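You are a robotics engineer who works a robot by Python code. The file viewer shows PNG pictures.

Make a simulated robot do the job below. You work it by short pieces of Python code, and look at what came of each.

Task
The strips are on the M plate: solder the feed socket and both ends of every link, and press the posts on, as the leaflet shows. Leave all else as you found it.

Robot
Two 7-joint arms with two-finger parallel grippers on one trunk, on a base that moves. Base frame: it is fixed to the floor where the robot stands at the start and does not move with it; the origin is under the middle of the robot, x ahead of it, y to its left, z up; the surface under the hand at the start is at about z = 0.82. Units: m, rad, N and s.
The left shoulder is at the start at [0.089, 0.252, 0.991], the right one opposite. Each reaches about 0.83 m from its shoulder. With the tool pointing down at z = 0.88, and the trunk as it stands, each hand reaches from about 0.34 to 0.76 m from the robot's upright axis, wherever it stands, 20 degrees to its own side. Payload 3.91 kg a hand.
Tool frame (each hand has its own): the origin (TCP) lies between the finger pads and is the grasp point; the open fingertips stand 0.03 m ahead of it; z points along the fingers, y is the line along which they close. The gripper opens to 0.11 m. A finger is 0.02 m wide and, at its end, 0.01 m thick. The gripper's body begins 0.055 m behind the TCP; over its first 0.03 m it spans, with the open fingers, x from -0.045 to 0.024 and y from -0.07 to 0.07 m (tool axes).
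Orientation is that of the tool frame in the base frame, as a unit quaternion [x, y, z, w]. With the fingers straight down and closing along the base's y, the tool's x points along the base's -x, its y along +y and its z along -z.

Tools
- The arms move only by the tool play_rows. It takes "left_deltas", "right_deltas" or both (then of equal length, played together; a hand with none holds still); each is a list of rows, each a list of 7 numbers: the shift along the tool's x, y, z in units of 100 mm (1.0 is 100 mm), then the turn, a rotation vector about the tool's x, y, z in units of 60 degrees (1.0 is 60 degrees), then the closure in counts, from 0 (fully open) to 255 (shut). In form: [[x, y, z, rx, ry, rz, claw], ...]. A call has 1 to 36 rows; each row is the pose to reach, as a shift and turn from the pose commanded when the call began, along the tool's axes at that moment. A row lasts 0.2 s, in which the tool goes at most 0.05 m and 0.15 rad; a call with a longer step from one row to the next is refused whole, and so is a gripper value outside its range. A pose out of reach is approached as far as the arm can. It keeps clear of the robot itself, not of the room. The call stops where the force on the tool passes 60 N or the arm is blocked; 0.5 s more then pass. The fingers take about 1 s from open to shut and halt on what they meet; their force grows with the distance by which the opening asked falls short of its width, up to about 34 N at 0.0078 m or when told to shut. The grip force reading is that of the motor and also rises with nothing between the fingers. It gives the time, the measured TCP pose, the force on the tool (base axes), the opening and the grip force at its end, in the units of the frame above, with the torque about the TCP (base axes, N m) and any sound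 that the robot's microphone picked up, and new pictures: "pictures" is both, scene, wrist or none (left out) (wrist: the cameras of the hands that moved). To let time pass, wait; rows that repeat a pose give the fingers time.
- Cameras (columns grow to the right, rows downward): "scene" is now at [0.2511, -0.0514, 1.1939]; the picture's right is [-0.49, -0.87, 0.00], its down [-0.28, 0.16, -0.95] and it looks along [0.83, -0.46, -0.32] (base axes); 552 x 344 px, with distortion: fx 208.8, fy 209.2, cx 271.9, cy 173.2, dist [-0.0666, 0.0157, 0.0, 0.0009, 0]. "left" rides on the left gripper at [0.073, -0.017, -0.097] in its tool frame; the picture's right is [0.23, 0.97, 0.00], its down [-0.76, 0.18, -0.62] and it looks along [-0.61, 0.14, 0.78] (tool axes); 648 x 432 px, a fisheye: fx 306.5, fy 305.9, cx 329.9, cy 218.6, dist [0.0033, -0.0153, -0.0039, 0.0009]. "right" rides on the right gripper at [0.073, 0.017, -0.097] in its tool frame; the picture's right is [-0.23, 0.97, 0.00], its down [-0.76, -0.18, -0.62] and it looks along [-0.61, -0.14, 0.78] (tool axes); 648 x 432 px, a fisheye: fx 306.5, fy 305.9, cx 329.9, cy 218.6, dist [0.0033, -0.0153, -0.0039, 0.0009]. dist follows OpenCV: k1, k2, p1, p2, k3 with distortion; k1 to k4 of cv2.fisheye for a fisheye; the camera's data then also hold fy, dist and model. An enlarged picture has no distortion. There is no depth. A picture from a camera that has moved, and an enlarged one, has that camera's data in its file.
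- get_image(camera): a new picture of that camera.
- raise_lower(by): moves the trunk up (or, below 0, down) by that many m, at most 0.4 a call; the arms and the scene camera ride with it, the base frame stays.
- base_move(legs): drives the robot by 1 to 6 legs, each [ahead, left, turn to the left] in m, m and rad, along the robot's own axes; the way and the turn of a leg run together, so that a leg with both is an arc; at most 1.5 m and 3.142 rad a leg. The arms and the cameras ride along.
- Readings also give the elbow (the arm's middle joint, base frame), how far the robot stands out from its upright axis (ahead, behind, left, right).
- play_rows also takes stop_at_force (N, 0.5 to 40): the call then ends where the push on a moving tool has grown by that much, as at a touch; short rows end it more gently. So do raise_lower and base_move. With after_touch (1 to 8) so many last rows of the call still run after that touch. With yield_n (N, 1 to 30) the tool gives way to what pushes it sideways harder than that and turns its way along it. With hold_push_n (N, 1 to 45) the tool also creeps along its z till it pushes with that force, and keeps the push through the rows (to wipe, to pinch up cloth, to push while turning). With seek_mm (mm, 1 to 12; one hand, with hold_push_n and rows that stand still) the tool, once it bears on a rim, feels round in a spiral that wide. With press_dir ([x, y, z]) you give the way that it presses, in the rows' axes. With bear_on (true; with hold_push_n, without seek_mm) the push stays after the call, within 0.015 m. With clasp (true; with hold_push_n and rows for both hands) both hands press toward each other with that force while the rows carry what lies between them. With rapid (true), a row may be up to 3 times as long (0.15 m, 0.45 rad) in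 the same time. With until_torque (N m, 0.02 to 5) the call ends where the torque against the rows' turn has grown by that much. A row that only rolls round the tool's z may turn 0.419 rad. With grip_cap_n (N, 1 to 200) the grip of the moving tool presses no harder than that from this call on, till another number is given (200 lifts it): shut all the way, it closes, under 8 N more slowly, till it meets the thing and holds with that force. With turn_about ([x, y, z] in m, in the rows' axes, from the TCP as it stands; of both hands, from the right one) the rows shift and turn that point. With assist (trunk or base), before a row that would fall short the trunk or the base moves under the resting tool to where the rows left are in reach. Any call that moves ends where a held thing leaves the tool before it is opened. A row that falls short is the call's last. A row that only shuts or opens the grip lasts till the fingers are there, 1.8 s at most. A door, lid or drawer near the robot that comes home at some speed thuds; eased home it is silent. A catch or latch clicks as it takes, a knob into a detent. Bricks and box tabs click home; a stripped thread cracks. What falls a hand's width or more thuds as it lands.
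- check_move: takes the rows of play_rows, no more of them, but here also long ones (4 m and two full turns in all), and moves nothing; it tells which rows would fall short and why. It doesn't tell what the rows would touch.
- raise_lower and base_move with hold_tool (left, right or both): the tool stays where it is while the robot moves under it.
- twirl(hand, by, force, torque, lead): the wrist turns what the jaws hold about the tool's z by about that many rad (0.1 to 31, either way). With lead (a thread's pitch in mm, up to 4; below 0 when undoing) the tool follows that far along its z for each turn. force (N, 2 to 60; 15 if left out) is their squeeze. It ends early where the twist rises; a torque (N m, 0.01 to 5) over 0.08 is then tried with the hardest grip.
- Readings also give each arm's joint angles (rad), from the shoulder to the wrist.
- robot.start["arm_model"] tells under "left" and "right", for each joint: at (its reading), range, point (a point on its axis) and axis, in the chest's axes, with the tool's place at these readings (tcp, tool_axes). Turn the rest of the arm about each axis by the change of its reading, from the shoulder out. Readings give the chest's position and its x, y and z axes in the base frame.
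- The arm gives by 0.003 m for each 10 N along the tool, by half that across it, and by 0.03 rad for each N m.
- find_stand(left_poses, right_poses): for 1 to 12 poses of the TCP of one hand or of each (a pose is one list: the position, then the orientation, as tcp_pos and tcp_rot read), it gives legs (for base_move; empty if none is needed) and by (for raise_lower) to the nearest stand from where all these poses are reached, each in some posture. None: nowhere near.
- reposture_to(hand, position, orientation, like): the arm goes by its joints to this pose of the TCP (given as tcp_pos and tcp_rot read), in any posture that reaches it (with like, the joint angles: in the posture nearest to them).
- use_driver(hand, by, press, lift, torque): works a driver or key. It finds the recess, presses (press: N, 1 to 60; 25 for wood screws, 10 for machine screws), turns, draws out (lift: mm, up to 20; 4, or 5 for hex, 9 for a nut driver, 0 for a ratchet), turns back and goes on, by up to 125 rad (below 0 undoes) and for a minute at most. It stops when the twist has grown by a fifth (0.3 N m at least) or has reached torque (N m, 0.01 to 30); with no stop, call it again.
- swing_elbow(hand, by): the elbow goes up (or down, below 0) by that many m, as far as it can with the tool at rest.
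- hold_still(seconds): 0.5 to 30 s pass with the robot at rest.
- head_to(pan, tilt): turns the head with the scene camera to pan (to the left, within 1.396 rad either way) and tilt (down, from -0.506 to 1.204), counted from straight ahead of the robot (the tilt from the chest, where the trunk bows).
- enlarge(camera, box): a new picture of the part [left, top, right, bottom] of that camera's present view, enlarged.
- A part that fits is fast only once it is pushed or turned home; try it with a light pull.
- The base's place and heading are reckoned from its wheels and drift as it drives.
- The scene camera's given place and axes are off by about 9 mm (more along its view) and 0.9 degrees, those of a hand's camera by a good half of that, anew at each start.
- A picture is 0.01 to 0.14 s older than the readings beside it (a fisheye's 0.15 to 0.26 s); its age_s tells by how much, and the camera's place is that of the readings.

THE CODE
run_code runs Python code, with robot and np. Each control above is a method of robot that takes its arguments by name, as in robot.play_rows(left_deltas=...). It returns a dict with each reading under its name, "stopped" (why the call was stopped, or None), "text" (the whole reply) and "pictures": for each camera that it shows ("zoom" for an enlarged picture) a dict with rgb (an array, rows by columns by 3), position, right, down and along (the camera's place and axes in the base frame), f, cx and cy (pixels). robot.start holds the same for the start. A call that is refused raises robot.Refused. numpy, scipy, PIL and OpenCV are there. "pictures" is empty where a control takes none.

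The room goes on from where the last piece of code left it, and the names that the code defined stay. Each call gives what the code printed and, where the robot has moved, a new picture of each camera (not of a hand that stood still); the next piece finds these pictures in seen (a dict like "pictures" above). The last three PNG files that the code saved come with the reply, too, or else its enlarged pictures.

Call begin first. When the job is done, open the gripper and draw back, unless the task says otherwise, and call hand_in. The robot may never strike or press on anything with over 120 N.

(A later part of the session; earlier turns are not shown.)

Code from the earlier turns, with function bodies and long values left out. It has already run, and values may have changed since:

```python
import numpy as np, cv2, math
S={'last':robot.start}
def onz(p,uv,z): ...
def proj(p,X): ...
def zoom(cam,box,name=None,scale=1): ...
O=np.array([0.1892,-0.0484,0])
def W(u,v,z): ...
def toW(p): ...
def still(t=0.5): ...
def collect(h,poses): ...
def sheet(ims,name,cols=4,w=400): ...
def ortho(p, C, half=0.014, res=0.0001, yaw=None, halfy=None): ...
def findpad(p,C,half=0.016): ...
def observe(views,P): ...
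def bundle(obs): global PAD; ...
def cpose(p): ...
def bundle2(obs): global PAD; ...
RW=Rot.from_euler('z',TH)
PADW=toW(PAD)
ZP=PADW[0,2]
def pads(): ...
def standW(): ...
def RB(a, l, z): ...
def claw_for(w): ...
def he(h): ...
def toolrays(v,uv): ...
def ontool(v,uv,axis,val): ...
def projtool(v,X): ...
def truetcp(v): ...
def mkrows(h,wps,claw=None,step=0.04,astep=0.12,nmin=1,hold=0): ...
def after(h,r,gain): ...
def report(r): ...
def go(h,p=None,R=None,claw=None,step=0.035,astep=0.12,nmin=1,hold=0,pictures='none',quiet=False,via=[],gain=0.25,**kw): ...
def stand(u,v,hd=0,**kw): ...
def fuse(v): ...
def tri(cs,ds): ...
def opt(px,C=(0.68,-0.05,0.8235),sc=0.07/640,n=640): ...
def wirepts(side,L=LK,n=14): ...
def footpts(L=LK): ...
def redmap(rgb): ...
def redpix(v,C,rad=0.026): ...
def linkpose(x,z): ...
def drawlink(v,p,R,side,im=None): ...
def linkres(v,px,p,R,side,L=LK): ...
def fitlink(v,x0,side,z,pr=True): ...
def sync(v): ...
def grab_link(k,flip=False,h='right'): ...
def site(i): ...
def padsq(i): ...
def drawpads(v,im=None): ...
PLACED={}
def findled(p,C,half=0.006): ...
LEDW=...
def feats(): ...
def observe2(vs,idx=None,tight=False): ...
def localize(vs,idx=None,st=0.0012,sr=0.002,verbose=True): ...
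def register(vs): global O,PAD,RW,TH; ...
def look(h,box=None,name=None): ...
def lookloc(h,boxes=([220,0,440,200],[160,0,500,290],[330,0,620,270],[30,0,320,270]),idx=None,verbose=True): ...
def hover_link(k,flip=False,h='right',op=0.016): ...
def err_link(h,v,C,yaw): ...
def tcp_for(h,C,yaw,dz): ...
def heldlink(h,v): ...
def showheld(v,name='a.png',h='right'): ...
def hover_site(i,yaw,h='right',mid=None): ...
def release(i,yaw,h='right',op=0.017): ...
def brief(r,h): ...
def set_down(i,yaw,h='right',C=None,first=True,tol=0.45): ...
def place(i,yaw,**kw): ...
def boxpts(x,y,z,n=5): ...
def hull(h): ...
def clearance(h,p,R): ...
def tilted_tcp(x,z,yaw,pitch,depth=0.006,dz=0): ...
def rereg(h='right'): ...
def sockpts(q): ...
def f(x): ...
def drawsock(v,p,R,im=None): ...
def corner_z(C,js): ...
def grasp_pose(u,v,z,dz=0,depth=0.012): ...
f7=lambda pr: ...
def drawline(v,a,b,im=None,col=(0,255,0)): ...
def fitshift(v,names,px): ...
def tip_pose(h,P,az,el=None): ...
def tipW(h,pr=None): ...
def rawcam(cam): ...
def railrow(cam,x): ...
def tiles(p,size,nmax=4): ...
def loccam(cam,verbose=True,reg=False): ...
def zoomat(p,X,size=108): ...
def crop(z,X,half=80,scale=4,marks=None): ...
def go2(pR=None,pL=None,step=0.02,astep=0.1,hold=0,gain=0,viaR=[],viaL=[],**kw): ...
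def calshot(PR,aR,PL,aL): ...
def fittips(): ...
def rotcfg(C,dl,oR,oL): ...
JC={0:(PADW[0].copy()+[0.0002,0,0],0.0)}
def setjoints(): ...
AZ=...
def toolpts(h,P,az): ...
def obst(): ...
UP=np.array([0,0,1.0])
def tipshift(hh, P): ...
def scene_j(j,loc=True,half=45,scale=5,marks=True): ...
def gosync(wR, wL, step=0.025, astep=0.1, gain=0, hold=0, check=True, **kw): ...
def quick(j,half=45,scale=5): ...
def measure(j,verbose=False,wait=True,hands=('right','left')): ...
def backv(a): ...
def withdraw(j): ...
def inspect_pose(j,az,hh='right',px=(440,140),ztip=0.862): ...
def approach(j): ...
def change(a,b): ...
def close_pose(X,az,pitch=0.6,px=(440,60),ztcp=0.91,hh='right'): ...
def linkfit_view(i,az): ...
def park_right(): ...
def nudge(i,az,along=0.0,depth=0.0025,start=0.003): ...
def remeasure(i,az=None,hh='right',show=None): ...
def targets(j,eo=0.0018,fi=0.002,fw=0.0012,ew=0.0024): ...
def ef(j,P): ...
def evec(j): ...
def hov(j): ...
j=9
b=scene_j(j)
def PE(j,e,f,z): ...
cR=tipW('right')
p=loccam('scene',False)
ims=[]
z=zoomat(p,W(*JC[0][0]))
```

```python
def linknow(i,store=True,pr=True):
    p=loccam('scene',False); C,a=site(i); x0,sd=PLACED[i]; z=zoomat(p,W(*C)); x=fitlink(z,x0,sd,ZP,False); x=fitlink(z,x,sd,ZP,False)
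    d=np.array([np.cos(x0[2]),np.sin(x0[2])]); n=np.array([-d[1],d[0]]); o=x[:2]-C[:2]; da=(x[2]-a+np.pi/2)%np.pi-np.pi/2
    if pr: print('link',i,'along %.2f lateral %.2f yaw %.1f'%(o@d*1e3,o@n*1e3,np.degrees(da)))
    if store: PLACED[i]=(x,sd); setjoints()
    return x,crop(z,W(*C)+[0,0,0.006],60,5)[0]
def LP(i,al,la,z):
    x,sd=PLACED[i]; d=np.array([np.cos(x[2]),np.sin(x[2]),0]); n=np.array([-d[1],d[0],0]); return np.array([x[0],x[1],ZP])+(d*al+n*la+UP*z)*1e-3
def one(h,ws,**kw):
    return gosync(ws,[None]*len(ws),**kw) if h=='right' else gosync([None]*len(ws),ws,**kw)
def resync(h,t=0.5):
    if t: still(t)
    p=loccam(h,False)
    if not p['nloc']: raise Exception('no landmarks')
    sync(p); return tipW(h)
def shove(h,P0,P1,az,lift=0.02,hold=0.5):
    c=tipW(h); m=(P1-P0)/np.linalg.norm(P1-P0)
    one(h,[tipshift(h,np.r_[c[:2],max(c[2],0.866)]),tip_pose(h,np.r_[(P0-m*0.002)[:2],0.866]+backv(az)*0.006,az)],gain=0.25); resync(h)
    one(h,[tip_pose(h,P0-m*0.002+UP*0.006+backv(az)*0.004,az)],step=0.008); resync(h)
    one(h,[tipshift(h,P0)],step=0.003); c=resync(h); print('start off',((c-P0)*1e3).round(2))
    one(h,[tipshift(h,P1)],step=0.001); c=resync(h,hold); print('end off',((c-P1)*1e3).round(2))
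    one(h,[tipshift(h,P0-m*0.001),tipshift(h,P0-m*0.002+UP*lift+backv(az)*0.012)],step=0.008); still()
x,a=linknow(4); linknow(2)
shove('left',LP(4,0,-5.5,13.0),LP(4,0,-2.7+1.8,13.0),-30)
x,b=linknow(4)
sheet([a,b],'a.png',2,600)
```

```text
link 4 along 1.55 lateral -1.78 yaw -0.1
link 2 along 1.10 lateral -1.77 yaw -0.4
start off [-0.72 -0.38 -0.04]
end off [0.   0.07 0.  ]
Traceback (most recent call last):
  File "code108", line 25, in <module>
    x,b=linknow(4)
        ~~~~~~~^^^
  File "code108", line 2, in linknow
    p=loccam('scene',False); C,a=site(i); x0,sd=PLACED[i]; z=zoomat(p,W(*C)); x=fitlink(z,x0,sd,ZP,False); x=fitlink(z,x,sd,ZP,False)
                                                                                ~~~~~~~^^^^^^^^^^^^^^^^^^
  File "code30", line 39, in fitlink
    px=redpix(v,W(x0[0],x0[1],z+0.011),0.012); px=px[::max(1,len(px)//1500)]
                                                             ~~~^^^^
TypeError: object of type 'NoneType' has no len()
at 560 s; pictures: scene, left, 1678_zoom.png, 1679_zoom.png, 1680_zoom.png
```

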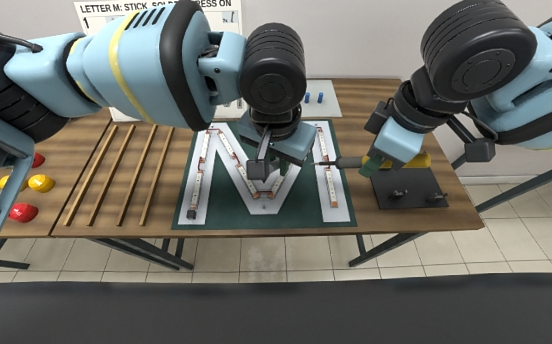

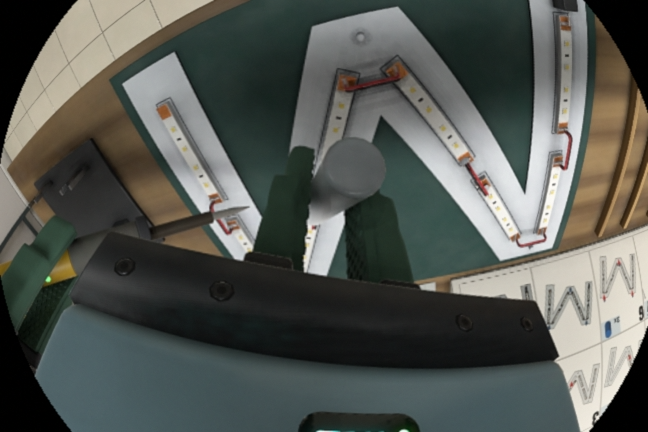

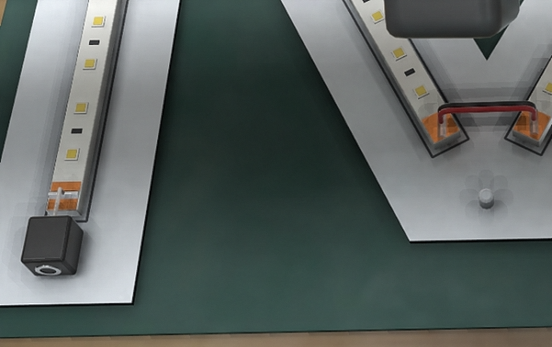

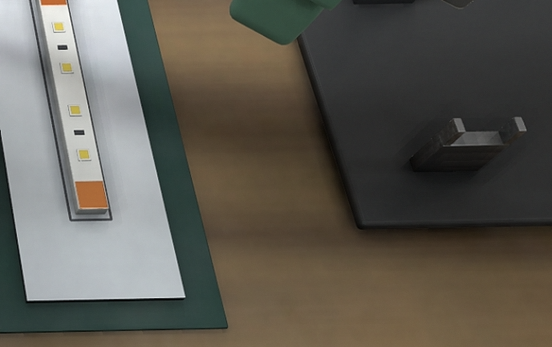

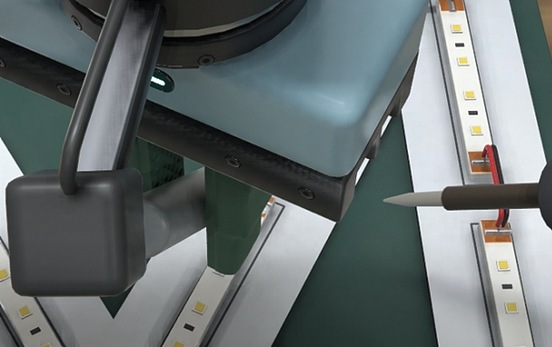

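```python
c=tipW('left'); one('left',[tipshift('left',np.r_[c[:2],0.868]),tip_pose('left',LP(4,-10,18,36),-96)],gain=0.25); still()
x,b=linknow(4)
sheet([a,b],'a.png',2,600)
```

```text
link 4 along 1.86 lateral 1.11 yaw 1.3
at 563 s; pictures: scene, left, a.png
```

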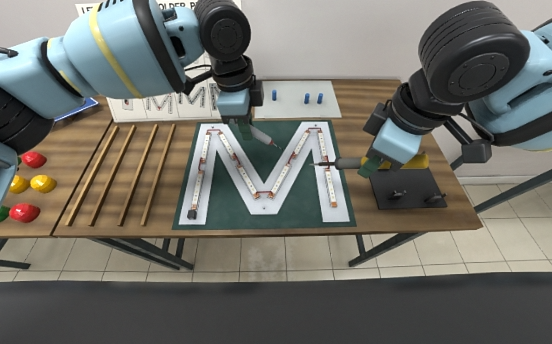

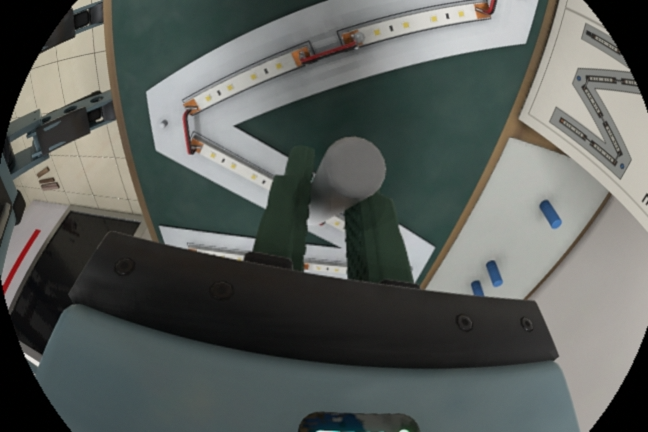

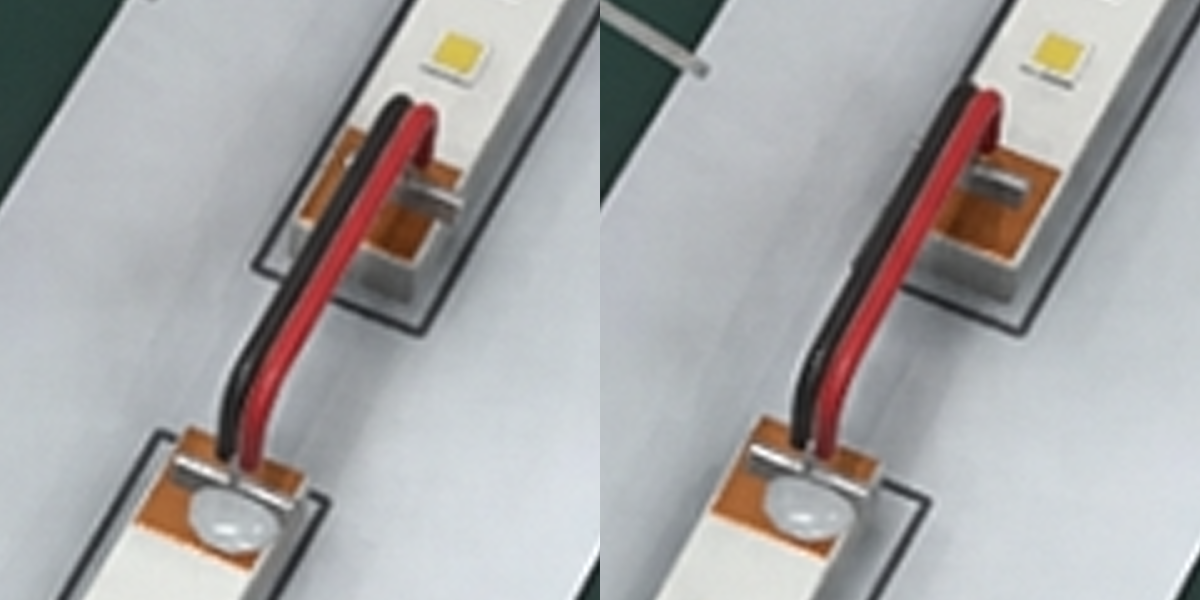

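```python
print(np.array(LEDW).shape); print(np.array(PADW).round(4))
```

```text
(32, 3)
[[ 0.3366  0.1751  0.8299]
 [ 0.4301  0.1751  0.8299]
 [ 0.4657  0.1751  0.8299]
 [ 0.5592  0.1751  0.8299]
 [ 0.5593  0.1393  0.8299]
 [ 0.4768  0.0951  0.8299]
 [ 0.4454  0.0782  0.8299]
 [ 0.3631  0.034   0.8299]
 [ 0.3631 -0.0016  0.8299]
 [ 0.4453 -0.0458  0.8299]
 [ 0.4768 -0.0627  0.8299]
 [ 0.5589 -0.1069  0.8299]
 [ 0.5589 -0.1425  0.8299]
 [ 0.4656 -0.1425  0.8299]
 [ 0.43   -0.1426  0.8299]
 [ 0.3367 -0.1425  0.8299]]
at 563 s; pictures: none, as the robot has not moved
```

```python
gosync([tip_pose('right',(0.45,-0.26,0.90),70)],[tip_pose('left',(0.45,0.29,0.90),-76)],gain=0.25); still()
def mosaic(p,res=0.0002,u0=0.30,u1=0.61,v0=-0.18,v1=0.21,z=ZP):
    us=np.arange(u1,u0,-res); vs_=np.arange(v1,v0,-res); U,V=np.meshgrid(us,vs_,indexing='ij')
    Pw=np.c_[U.ravel(),V.ravel(),np.full(U.size,z)]; X=O+RW.apply(Pw)
    uv=proj(p,X); x0,y0=uv.min(0); x1,y1=uv.max(0); out=np.zeros((U.size,3),np.uint8); zs=[]
    for yy in np.arange(y0-2,y1,52):
        for xx in np.arange(x0-2,x1,86):
            zz=zoom('scene',[xx,yy,xx+92,yy+57]); zz['fix']=p['fix']; zs.append(zz)
            q=proj(zz,X).astype(np.float32); H,Wd=zz['rgb'].shape[:2]; m=(q[:,0]>3)&(q[:,0]<Wd-4)&(q[:,1]>3)&(q[:,1]<H-4)
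            im=cv2.remap(zz['rgb'],q[:,0].reshape(U.shape),q[:,1].reshape(U.shape),cv2.INTER_LINEAR).reshape(-1,3); out[m]=im[m]
    return out.reshape(*U.shape,3),(lambda P:np.c_[(v1-np.atleast_2d(P)[:,1])/res,(u1-np.atleast_2d(P)[:,0])/res]),zs
p=loccam('scene',True); im,topx,zs=mosaic(p)
im2=im.copy()
for q in topx(np.array(LEDW)): cv2.circle(im2,(int(q[0]*16),int(q[1]*16)),40,(255,0,0),-1,cv2.LINE_AA,4)
for i in range(16): cv2.polylines(im2,[(topx(np.array([toW(a) for a in padsq(i)]))*16).astype(np.int32)],True,(255,0,255),1,cv2.LINE_AA,4)
from PIL import Image
Image.fromarray(im2).save('a.png')
ob=observe2(zs); FW=np.r_[PADW,LEDW]
for k,f,uv in sorted([o[:3] for o in ob],key=lambda o:o[1]):
    print(f,((toW(onz(zs[k],uv,FW[f,2])[0])-FW[f])[:2]*1000).round(1),end='; ')
```

```text
   loc n 44 shift mm [ 1.08 -1.14 -0.59] rot mrad [ 0.8 -1.1 -0.2] res 0.37
15 [-0.1 -0.2]; 16 [ 0.2 -0.1]; 17 [ 0.2 -0.1]; 18 [ 0.2 -0.1]; 19 [ 0.1 -0.1]; 20 [-0.1 -0. ]; 21 [-0. -0.]; 22 [-0.1 -0. ]; 23 [-0.1  0. ]; 24 [-0.2  0.1]; 25 [-0.2  0. ]; 26 [-0.1  0. ]; 27 [-0.1  0. ]; 28 [-0.1 -0. ]; 28 [ 0.1 -0.1]; 29 [ 0.1 -0.1]; 30 [ 0.1 -0.1]; 31 [ 0.1 -0.2]; 32 [0.3 0.2]; 33 [0.5 0.5]; 34 [0.6 0.7]; 35 [0.4 1. ]; 35 [0.8 1. ]; 36 [-0.2  0. ]; 37 [-0.2  0. ]; 38 [-0.1  0. ]; 39 [-0.1  0.1]; 40 [-0.1  0.1]; 41 [-0.2  0.1]; 42 [-0.2  0.1]; 43 [-0.2  0. ]; 44 [ 0.1 -0.1]; 45 [-0.  -0.1]; 46 [-0.1 -0.1]; 47 [-0.1 -0.1];
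at 567 s; pictures: scene, right, left, a.png
```

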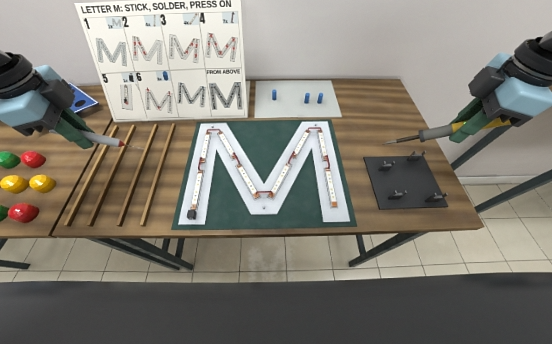

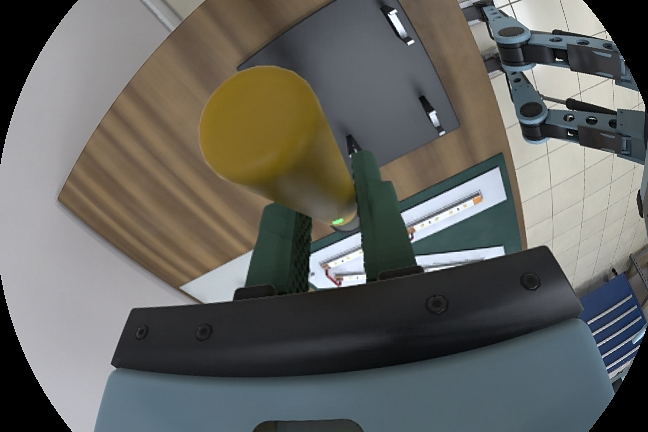

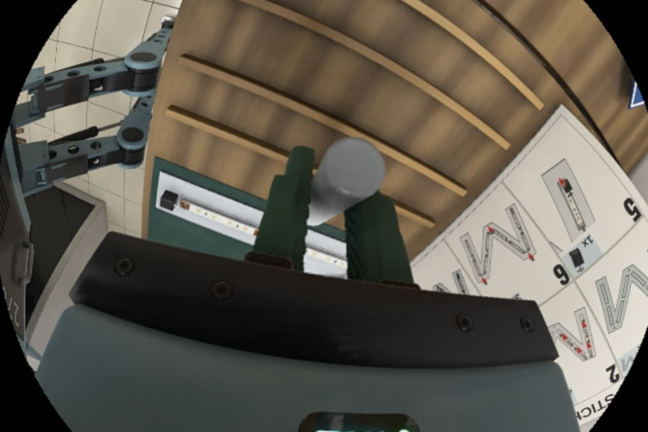

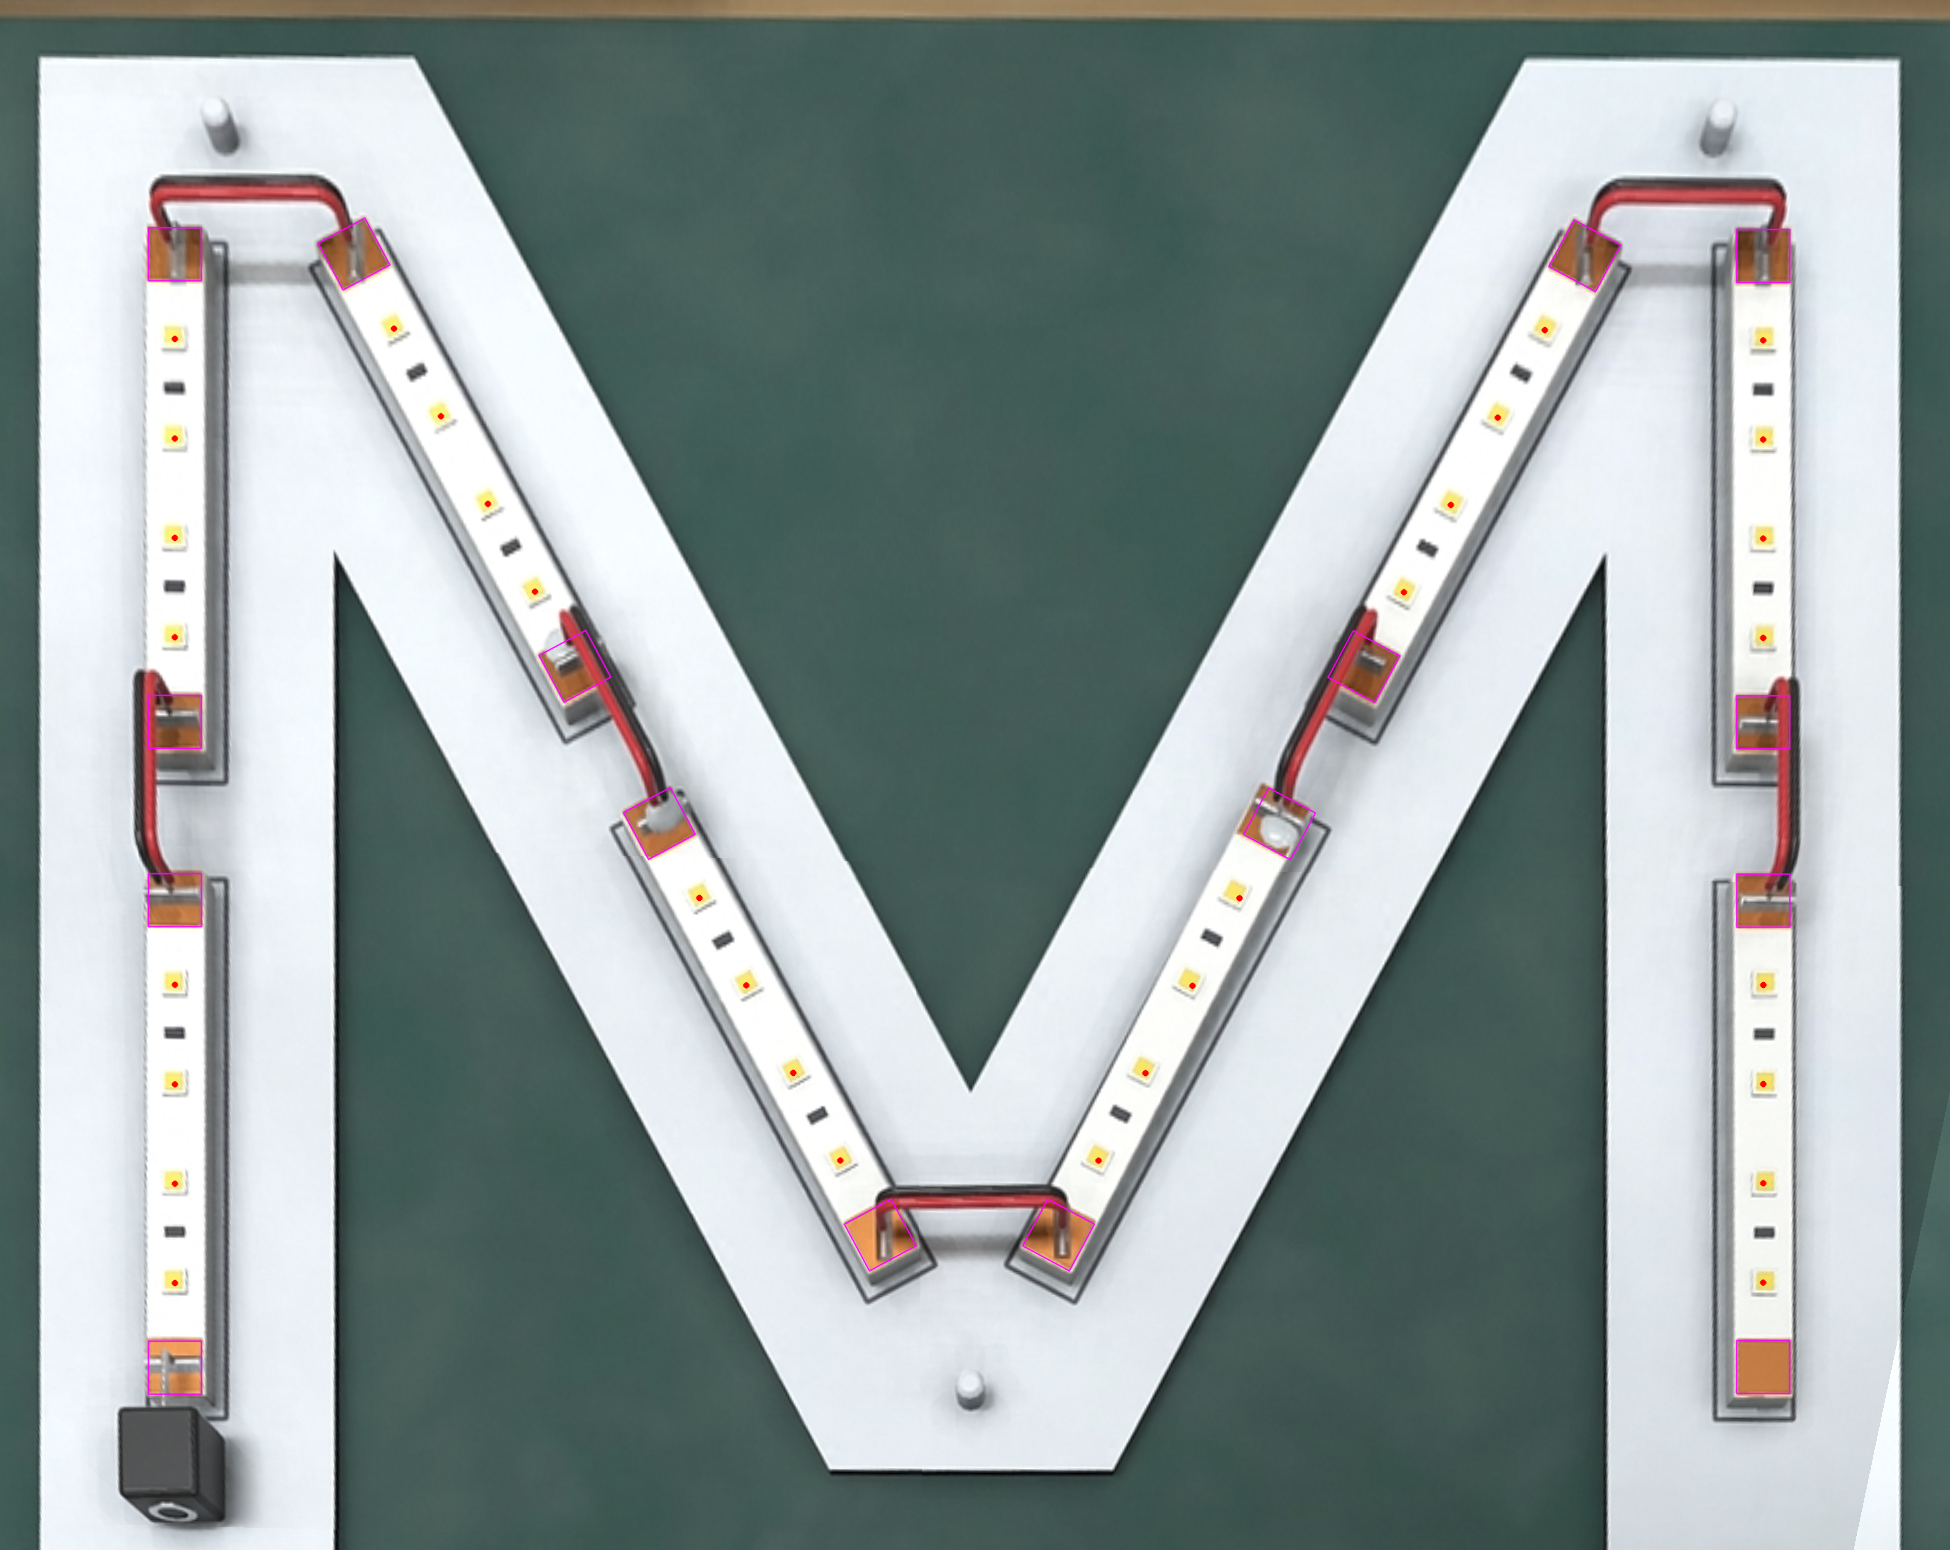

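```python
LEDW=np.array(LEDW); PADW=np.array(PADW); LEDW0=LEDW.copy(); PADW0=PADW.copy()
BASE_M=mosaic(p,z=0.824)[0]; BASE_T=im.copy()
STRIP_OF=[int(np.argmin([np.linalg.norm(L[:2]-(PADW0[2*s,:2]+PADW0[2*s+1,:2])/2) for s in range(8)])) for L in LEDW0]; print(STRIP_OF)
def ledoffs(zs):
    ob=observe2(zs); D={}
    for o in ob:
        k,f,uv=o[:3]
        if f>=16: D.setdefault(f-16,[]).append((toW(onz(zs[k],uv,LEDW0[f-16,2])[0])-LEDW0[f-16])[:2])
    return {k:np.median(v,0) for k,v in D.items()}
def stripcheck(update=True,thr=0.00035):
    p=loccam('scene',False); zs=[]
    for s in range(8):
        z=zoomat(p,W(*(PADW0[2*s]+PADW0[2*s+1])/2)); zs.append(z)
    D=ledoffs(zs); out={}
    for s in range(8):
        ks=[k for k in D if STRIP_OF[k]==s]
        if len(ks)<2: print(' strip',s,'hidden'); continue
        a,b=PADW0[2*s,:2],PADW0[2*s+1,:2]; L=np.linalg.norm(b-a); d=(b-a)/L; n=np.array([-d[1],d[0]])
        t=np.array([(LEDW0[k,:2]-a)@d/L for k in ks]); al=np.mean([D[k]@d for k in ks]); c=np.polyfit(t,[D[k]@n for k in ks],1)
        off=lambda t:d*al+n*np.polyval(c,t); out[s]=(off(0),off(1))
        print(' strip',s,'n',len(ks),'pad',2*s,(off(0)*1e3).round(1),'pad',2*s+1,(off(1)*1e3).round(1))
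        if update:
            big=max(np.linalg.norm(off(0)),np.linalg.norm(off(1)))>thr
            for k in range(32):
                if STRIP_OF[k]==s: LEDW[k,:2]=LEDW0[k,:2]+big*off((LEDW0[k,:2]-a)@d/L)
            PADW[2*s,:2]=a+big*off(0); PADW[2*s+1,:2]=b+big*off(1)
    return out
stripcheck()
shove('left',LP(4,0,5.5,13.3),LP(4,0,2.6-1.9,13.3),-96)
stripcheck(); x,b=linknow(4); sheet([b],'a.png',1,600)
```

```text
[0, 0, 0, 0, 1, 1, 1, 1, 2, 2, 2, 2, 3, 3, 3, 3, 4, 4, 4, 4, 5, 5, 5, 5, 6, 6, 6, 6, 7, 7, 7, 7]
 strip 0 n 4 pad 0 [ 0.2 -0.1] pad 1 [ 0.2 -0.1]
 strip 1 n 4 pad 2 [ 0.1 -0.1] pad 3 [ 0.1 -0. ]
 strip 2 n 4 pad 4 [-0.1  0. ] pad 5 [ 0.  -0.1]
 strip 3 n 4 pad 6 [ 0. -0.] pad 7 [ 0. -0.]
 strip 4 n 4 pad 8 [0.2 0. ] pad 9 [0.8 1.2]
 strip 5 n 4 pad 10 [-0. -0.] pad 11 [0. 0.]
 strip 6 n 4 pad 12 [-0.  0.] pad 13 [-0. -0.]
 strip 7 n 4 pad 14 [-0.2  0.1] pad 15 [-0.2 -0. ]
start off [ 0.65  0.2  -0.11]
end off [-0.11  0.7  -0.55]
 strip 0 n 4 pad 0 [ 0.2 -0.1] pad 1 [ 0.2 -0.1]
 strip 1 n 4 pad 2 [ 0.1 -0.1] pad 3 [ 0.1 -0. ]
 strip 2 n 4 pad 4 [-0.  0.] pad 5 [ 0.  -0.1]
 strip 3 n 4 pad 6 [0. 0.] pad 7 [0. 0.]
 strip 4 n 4 pad 8 [0.2 0.1] pad 9 [0.5 0.7]
 strip 5 n 4 pad 10 [-0.1 -0. ] pad 11 [-0. -0.]
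 strip 6 n 4 pad 12 [-0.1  0. ] pad 13 [-0.1 -0.1]
 strip 7 n 4 pad 14 [-0.2  0.1] pad 15 [-0.2  0.1]
link 4 along 1.61 lateral -0.07 yaw 2.5
at 578 s; pictures: scene, left, a.png
```

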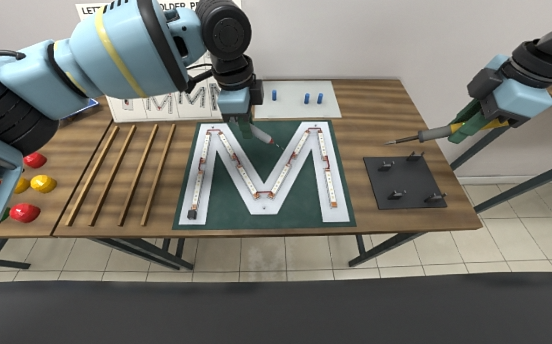

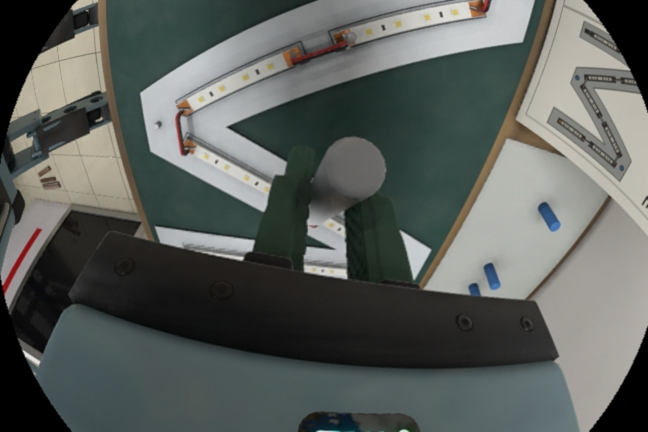

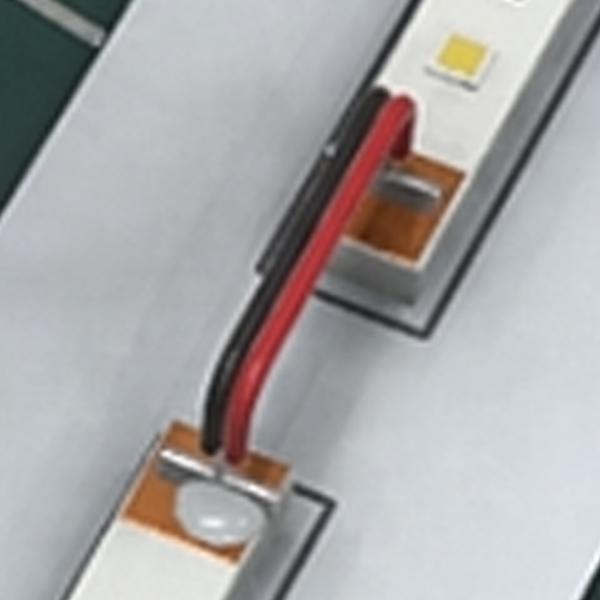

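```python
shove('left',LP(4,0,5.0,13.3),LP(4,0,2.6-1.6,13.3),-96)
stripcheck(); x,b=linknow(4); print(ef(10,PADW[10]))
j=10; approach(j); print('iron',ef(j,tipW('right')),'wire',ef(j,tipW('left')), [ef(j,t) for t in targets(j)])
sheet([b,scene_j(j)],'a.png',2,600)
```

```text
start off [0.13 0.23 0.55]
end off [-0.07 -0.38 -0.22]
 strip 0 n 4 pad 0 [ 0.2 -0.1] pad 1 [ 0.2 -0.1]
 strip 1 n 4 pad 2 [ 0.1 -0.1] pad 3 [ 0.1 -0.1]
 strip 2 n 4 pad 4 [-0.  0.] pad 5 [ 0.  -0.1]
 strip 3 n 4 pad 6 [0. 0.] pad 7 [0.  0.1]
 strip 4 n 4 pad 8 [0.2 0. ] pad 9 [ 0.  -0.3]
 strip 5 n 4 pad 10 [-0. -0.] pad 11 [-0. -0.]
 strip 6 n 4 pad 12 [-0.1 -0. ] pad 13 [-0.1 -0.1]
 strip 7 n 4 pad 14 [-0.2  0.1] pad 15 [-0.2  0.1]
link 4 along 1.36 lateral -0.98 yaw 0.5
[-1.33  0.82  0.  ]
   J 10 t 588.4 iron off [-4.93 -3.26 33.97] wire off [ 2.07 14.13 34.96]
   J 10 t 589.8 iron off [-1.69 -4.72 13.84] wire off [ 1.58 10.53 17.26]
   J 10 t 591.1 iron off [ 0.5  -2.7   5.97] wire off [2.32 7.8  8.59]
iron [ 3.5  -4.16  6.77] wire [0.82 9.18 9.19] [array([ 1.8, -2. ,  0.8]), array([2.4, 1.2, 0.6])]
at 591 s; pictures: scene, right, left, a.png
```

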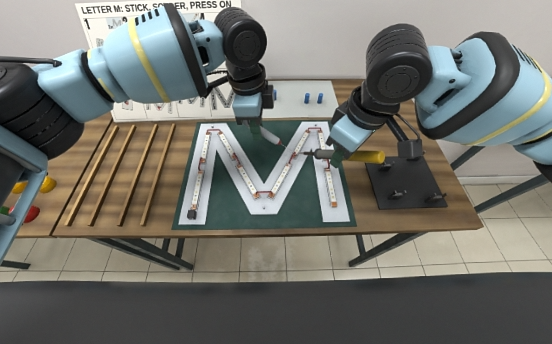

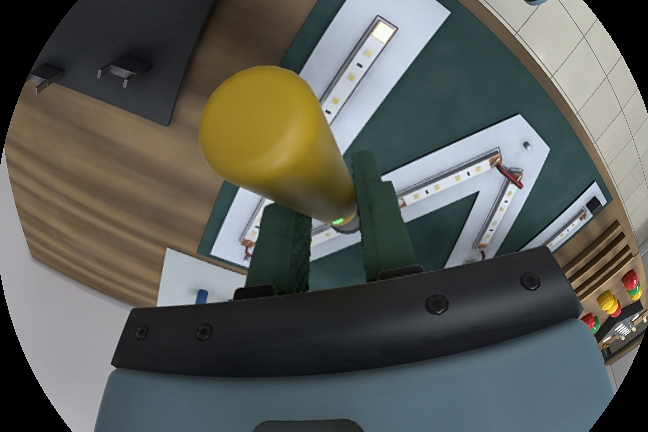

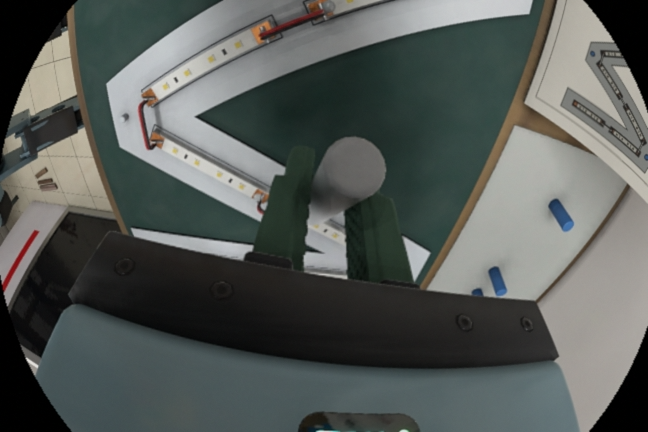

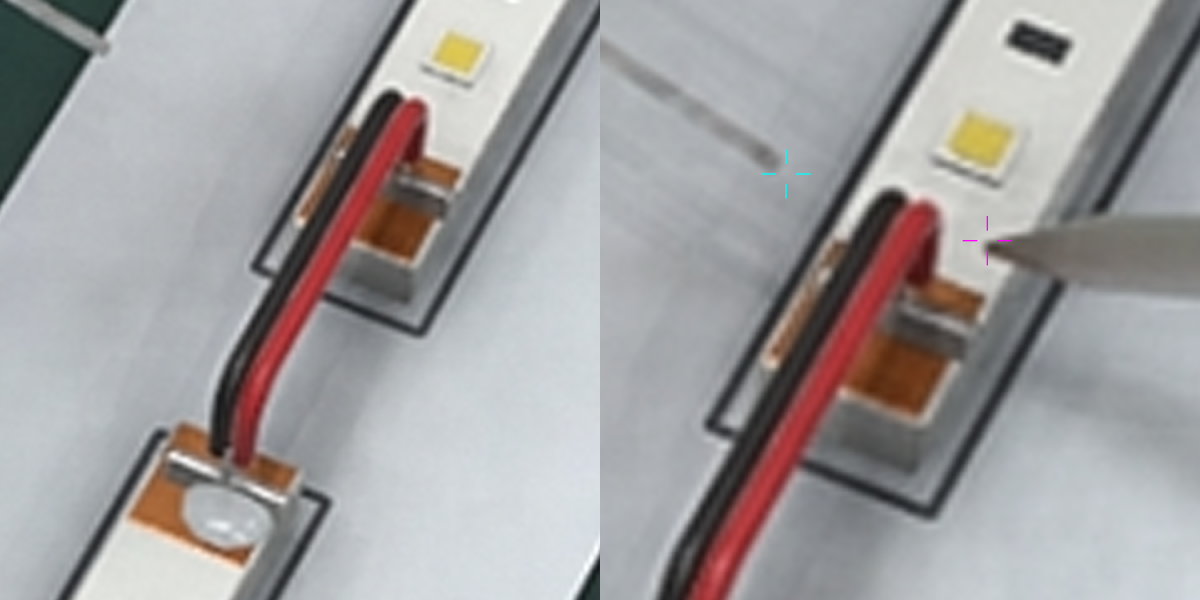

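```python
def fsign(j): return np.sign(ef(j,targets(j)[0])[1])
def seat(j,e=1.9,f=2.0,zp=-0.6,side=1):
    s=fsign(j); ims=[]
    one('right',[tipshift('right',PE(j,side*(e+0.6),s*(f+0.7),3.4))],step=0.003,check=False)
    c=resync('right'); ims.append(scene_j(j)); print('above',ef(j,c))
    one('right',[tipshift('right',PE(j,side*e,s*f,1.2)),tipshift('right',PE(j,side*e,s*f,zp))],step=0.003,check=False)
    c=resync('right'); ims.append(scene_j(j)); print('seated',ef(j,c),'t',S['last']['t'])
    return ims
def feed(j,dwell=2.4,cool=3,gap=2.8,side=1):
    s=fsign(j); q=ef(j,tipW('right')); ims=[]
    e=side*max(abs(q[0])+0.5,2.4)
    one('left',[tipshift('left',PE(j,e+side*1.5,q[1]-s*(gap+2.5),4.0)),tipshift('left',PE(j,e,q[1]-s*gap,0.9))],step=0.005,check=False)
    still(dwell); measure(j,wait=False); print('iron',ef(j,tipW('right')),'wire',ef(j,tipW('left'))); ims.append(scene_j(j,marks=False))
    q=(ef(j,tipW('right')),ef(j,tipW('left')))
    withdraw(j); still(cool); ims.append(scene_j(j,marks=False)); BEAD.setdefault(j,[]).append(q)
    return ims
BEAD={}
ims=seat(10); sheet(ims,'a.png',2,700)
```

```text
above [ 1.83 -3.05  3.55]
seated [ 2.68 -1.22  1.18] t 593.6
at 594 s; pictures: scene, right, a.png
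```

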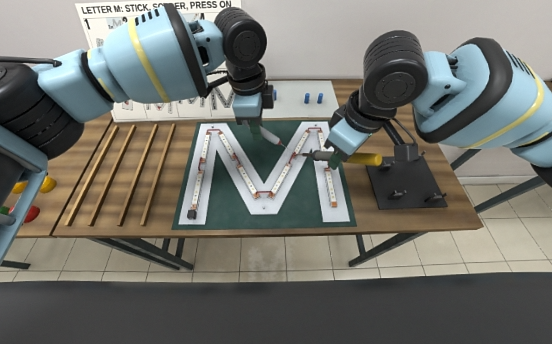

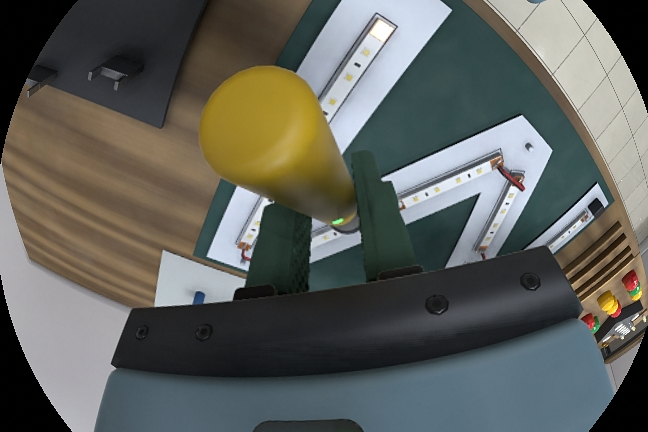

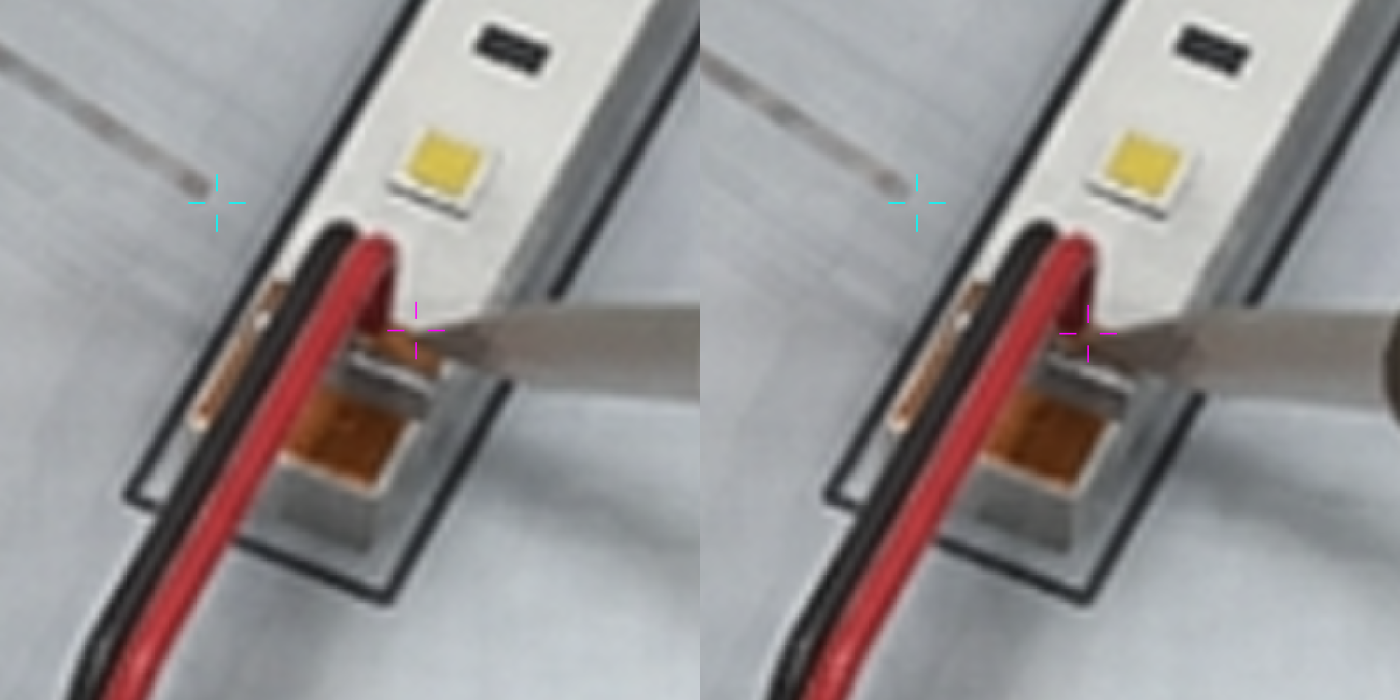

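```python
one('right',[tipshift('right',PE(j,1.7,-1.7,0.4))],step=0.003,check=False)
c=resync('right'); print(ef(j,c)); b=scene_j(j); sheet([ims[1],b],'a.png',2,700)
```

```text
[ 2.62 -1.25  1.1 ]
at 595 s; pictures: scene, a.png
```

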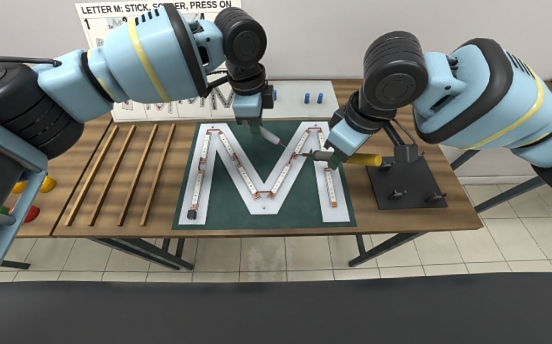

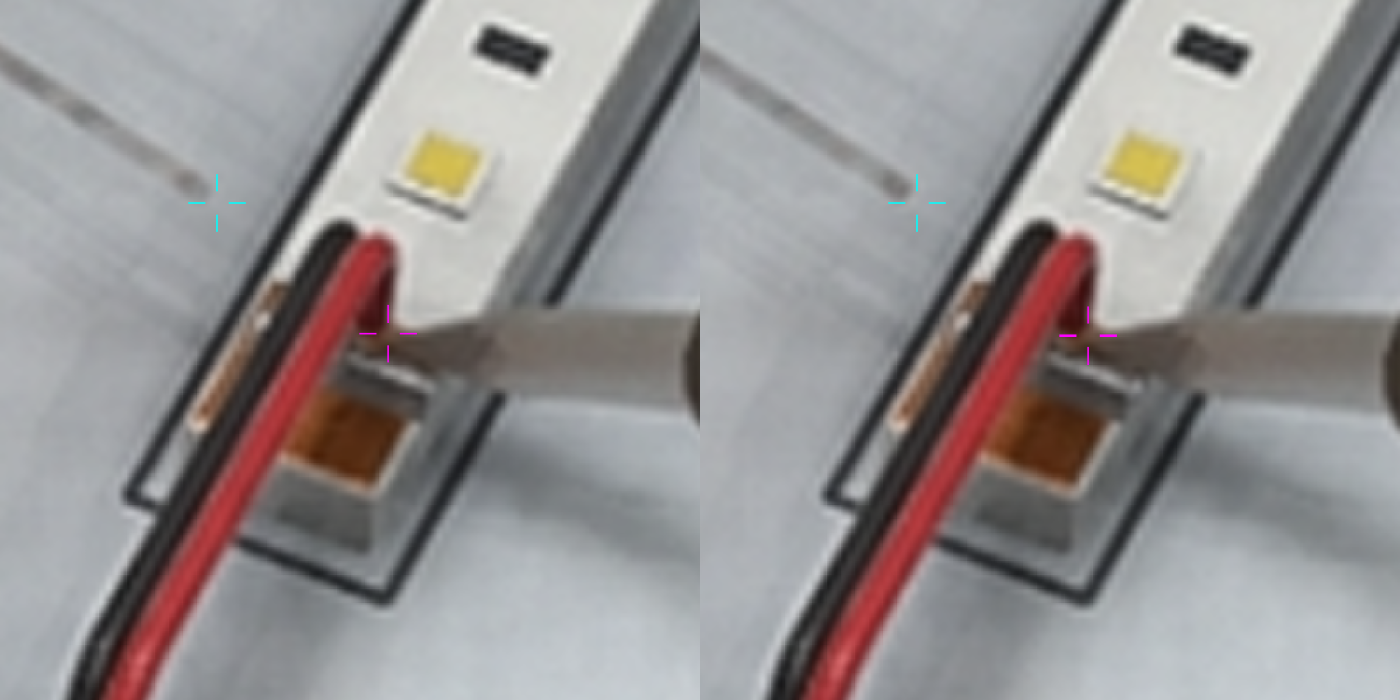

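```python
gosync([tipshift('right',PE(j,2.6,-5,6.5)),tipshift('right',PE(j,-3.2,-5.5,6))],[None,tipshift('left',PE(j,-5,9,8.5))],step=0.005,check=False)
measure(j); print('iron',ef(j,tipW('right')),'wire',ef(j,tipW('left')))
ims=seat(10,e=2.0,f=2.6,side=-1); sheet(ims,'a.png',2,700)
```

```text
J 10 t 596.3 iron off [-6.5  -1.88  2.96] wire off [-1.81 10.55  8.91]
iron [-3.08 -6.7   3.76] wire [-4.12  9.69  9.51]
above [-3.37 -2.56  4.11]
seated [-2.33 -1.93  0.93] t 598.9
at 599 s; pictures: scene, right, left, a.png
```

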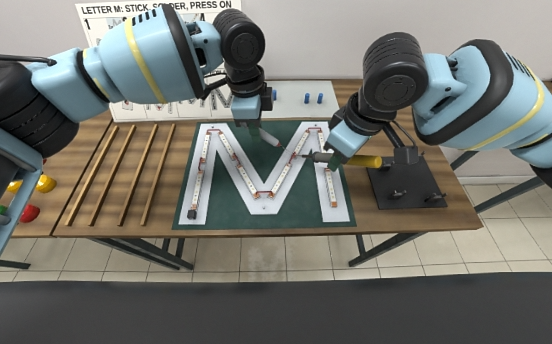

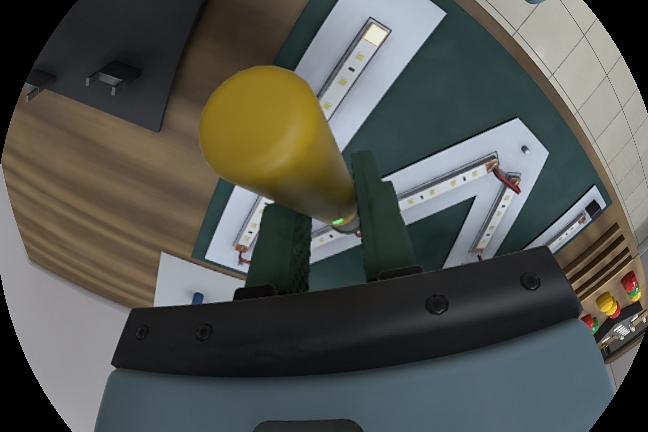

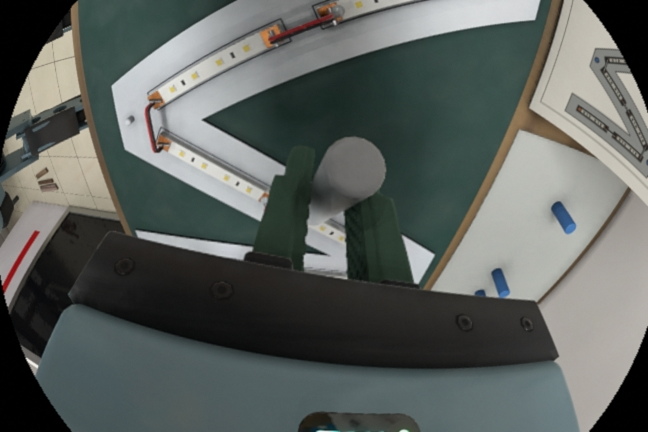

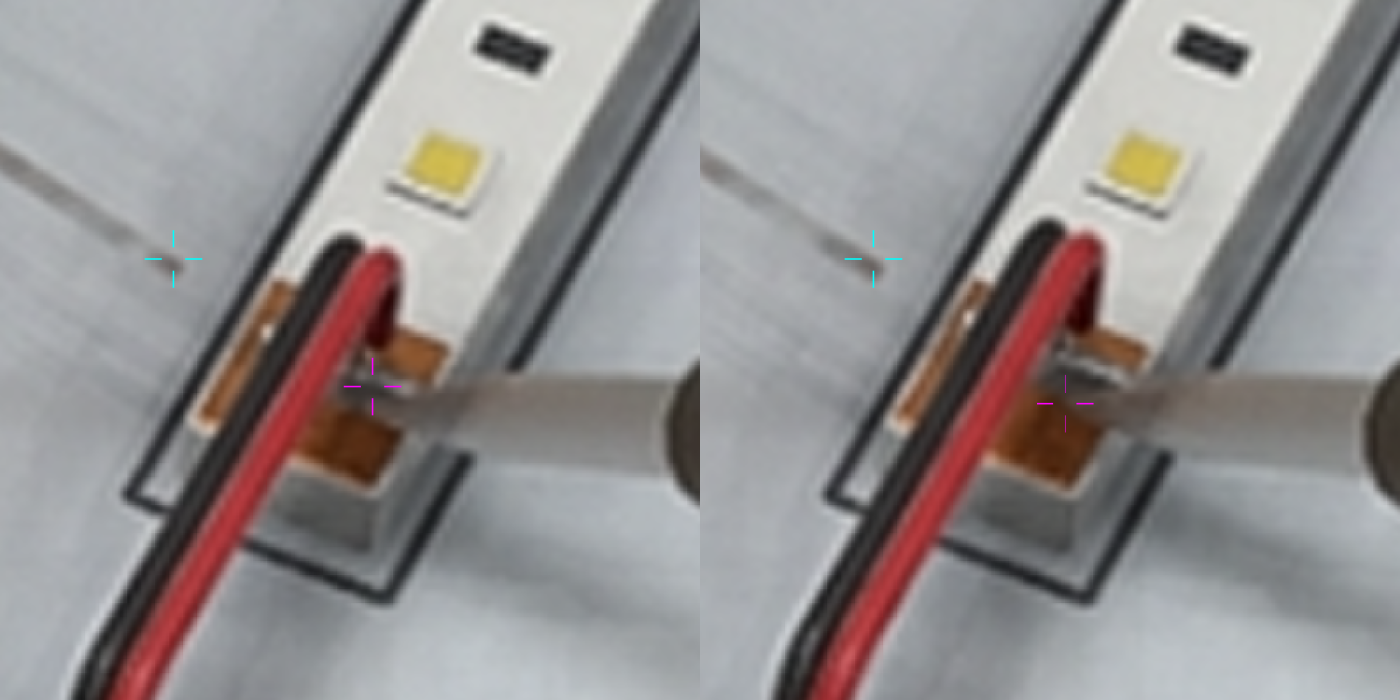

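```python
def withdraw(j,side=None):
    aR,aL=AZ[j]; cR,cL=tipW('right'),tipW('left')
    l1=tipshift('left',cL+UP*0.006+backv(aL)*0.007); l2=tipshift('left',cL+UP*0.010+backv(aL)*0.012); l3=tipshift('left',cL+UP*0.018+backv(aL)*0.018); l4=tipshift('left',cL+UP*0.03+backv(aL)*0.022)
    r0=tipshift('right',cR+UP*0.003); r1=tipshift('right',cR+UP*0.009+backv(aR)*0.005); r2=tipshift('right',cR+UP*0.03+backv(aR)*0.02)
    return gosync([None,r0,r1,r2],[l1,l2,l3,l4],step=0.035,check=False)
ims=feed(10,side=-1); stripcheck(); x,b=linknow(4); sheet(ims+[b],'a.png',3,600)
```

```text
J 10 t 602.2 iron off [-3.57  2.16  0.07] wire off [-6.57  1.09 -0.99]
iron [-2.37 -1.75  0.87] wire [-3.92 -0.9  -0.39]
 strip 0 n 4 pad 0 [ 0.2 -0.1] pad 1 [ 0.2 -0.1]
 strip 1 n 4 pad 2 [ 0.1 -0.1] pad 3 [ 0.1 -0.1]
 strip 2 n 4 pad 4 [-0.  0.] pad 5 [ 0.  -0.1]
 strip 3 n 4 pad 6 [ 0. -0.] pad 7 [0. 0.]
 strip 4 n 4 pad 8 [ 0.5 -0.2] pad 9 [ 0.2 -0.7]
 strip 5 n 4 pad 10 [-0.1 -0.1] pad 11 [-0. -0.]
 strip 6 n 3 pad 12 [-0.1 -0.1] pad 13 [-0.1 -0. ]
 strip 7 n 4 pad 14 [-0.1 -0. ] pad 15 [-0.1 -0. ]
link 4 along 1.83 lateral -0.98 yaw -0.6
at 607 s; pictures: scene, right, left, a.png
```

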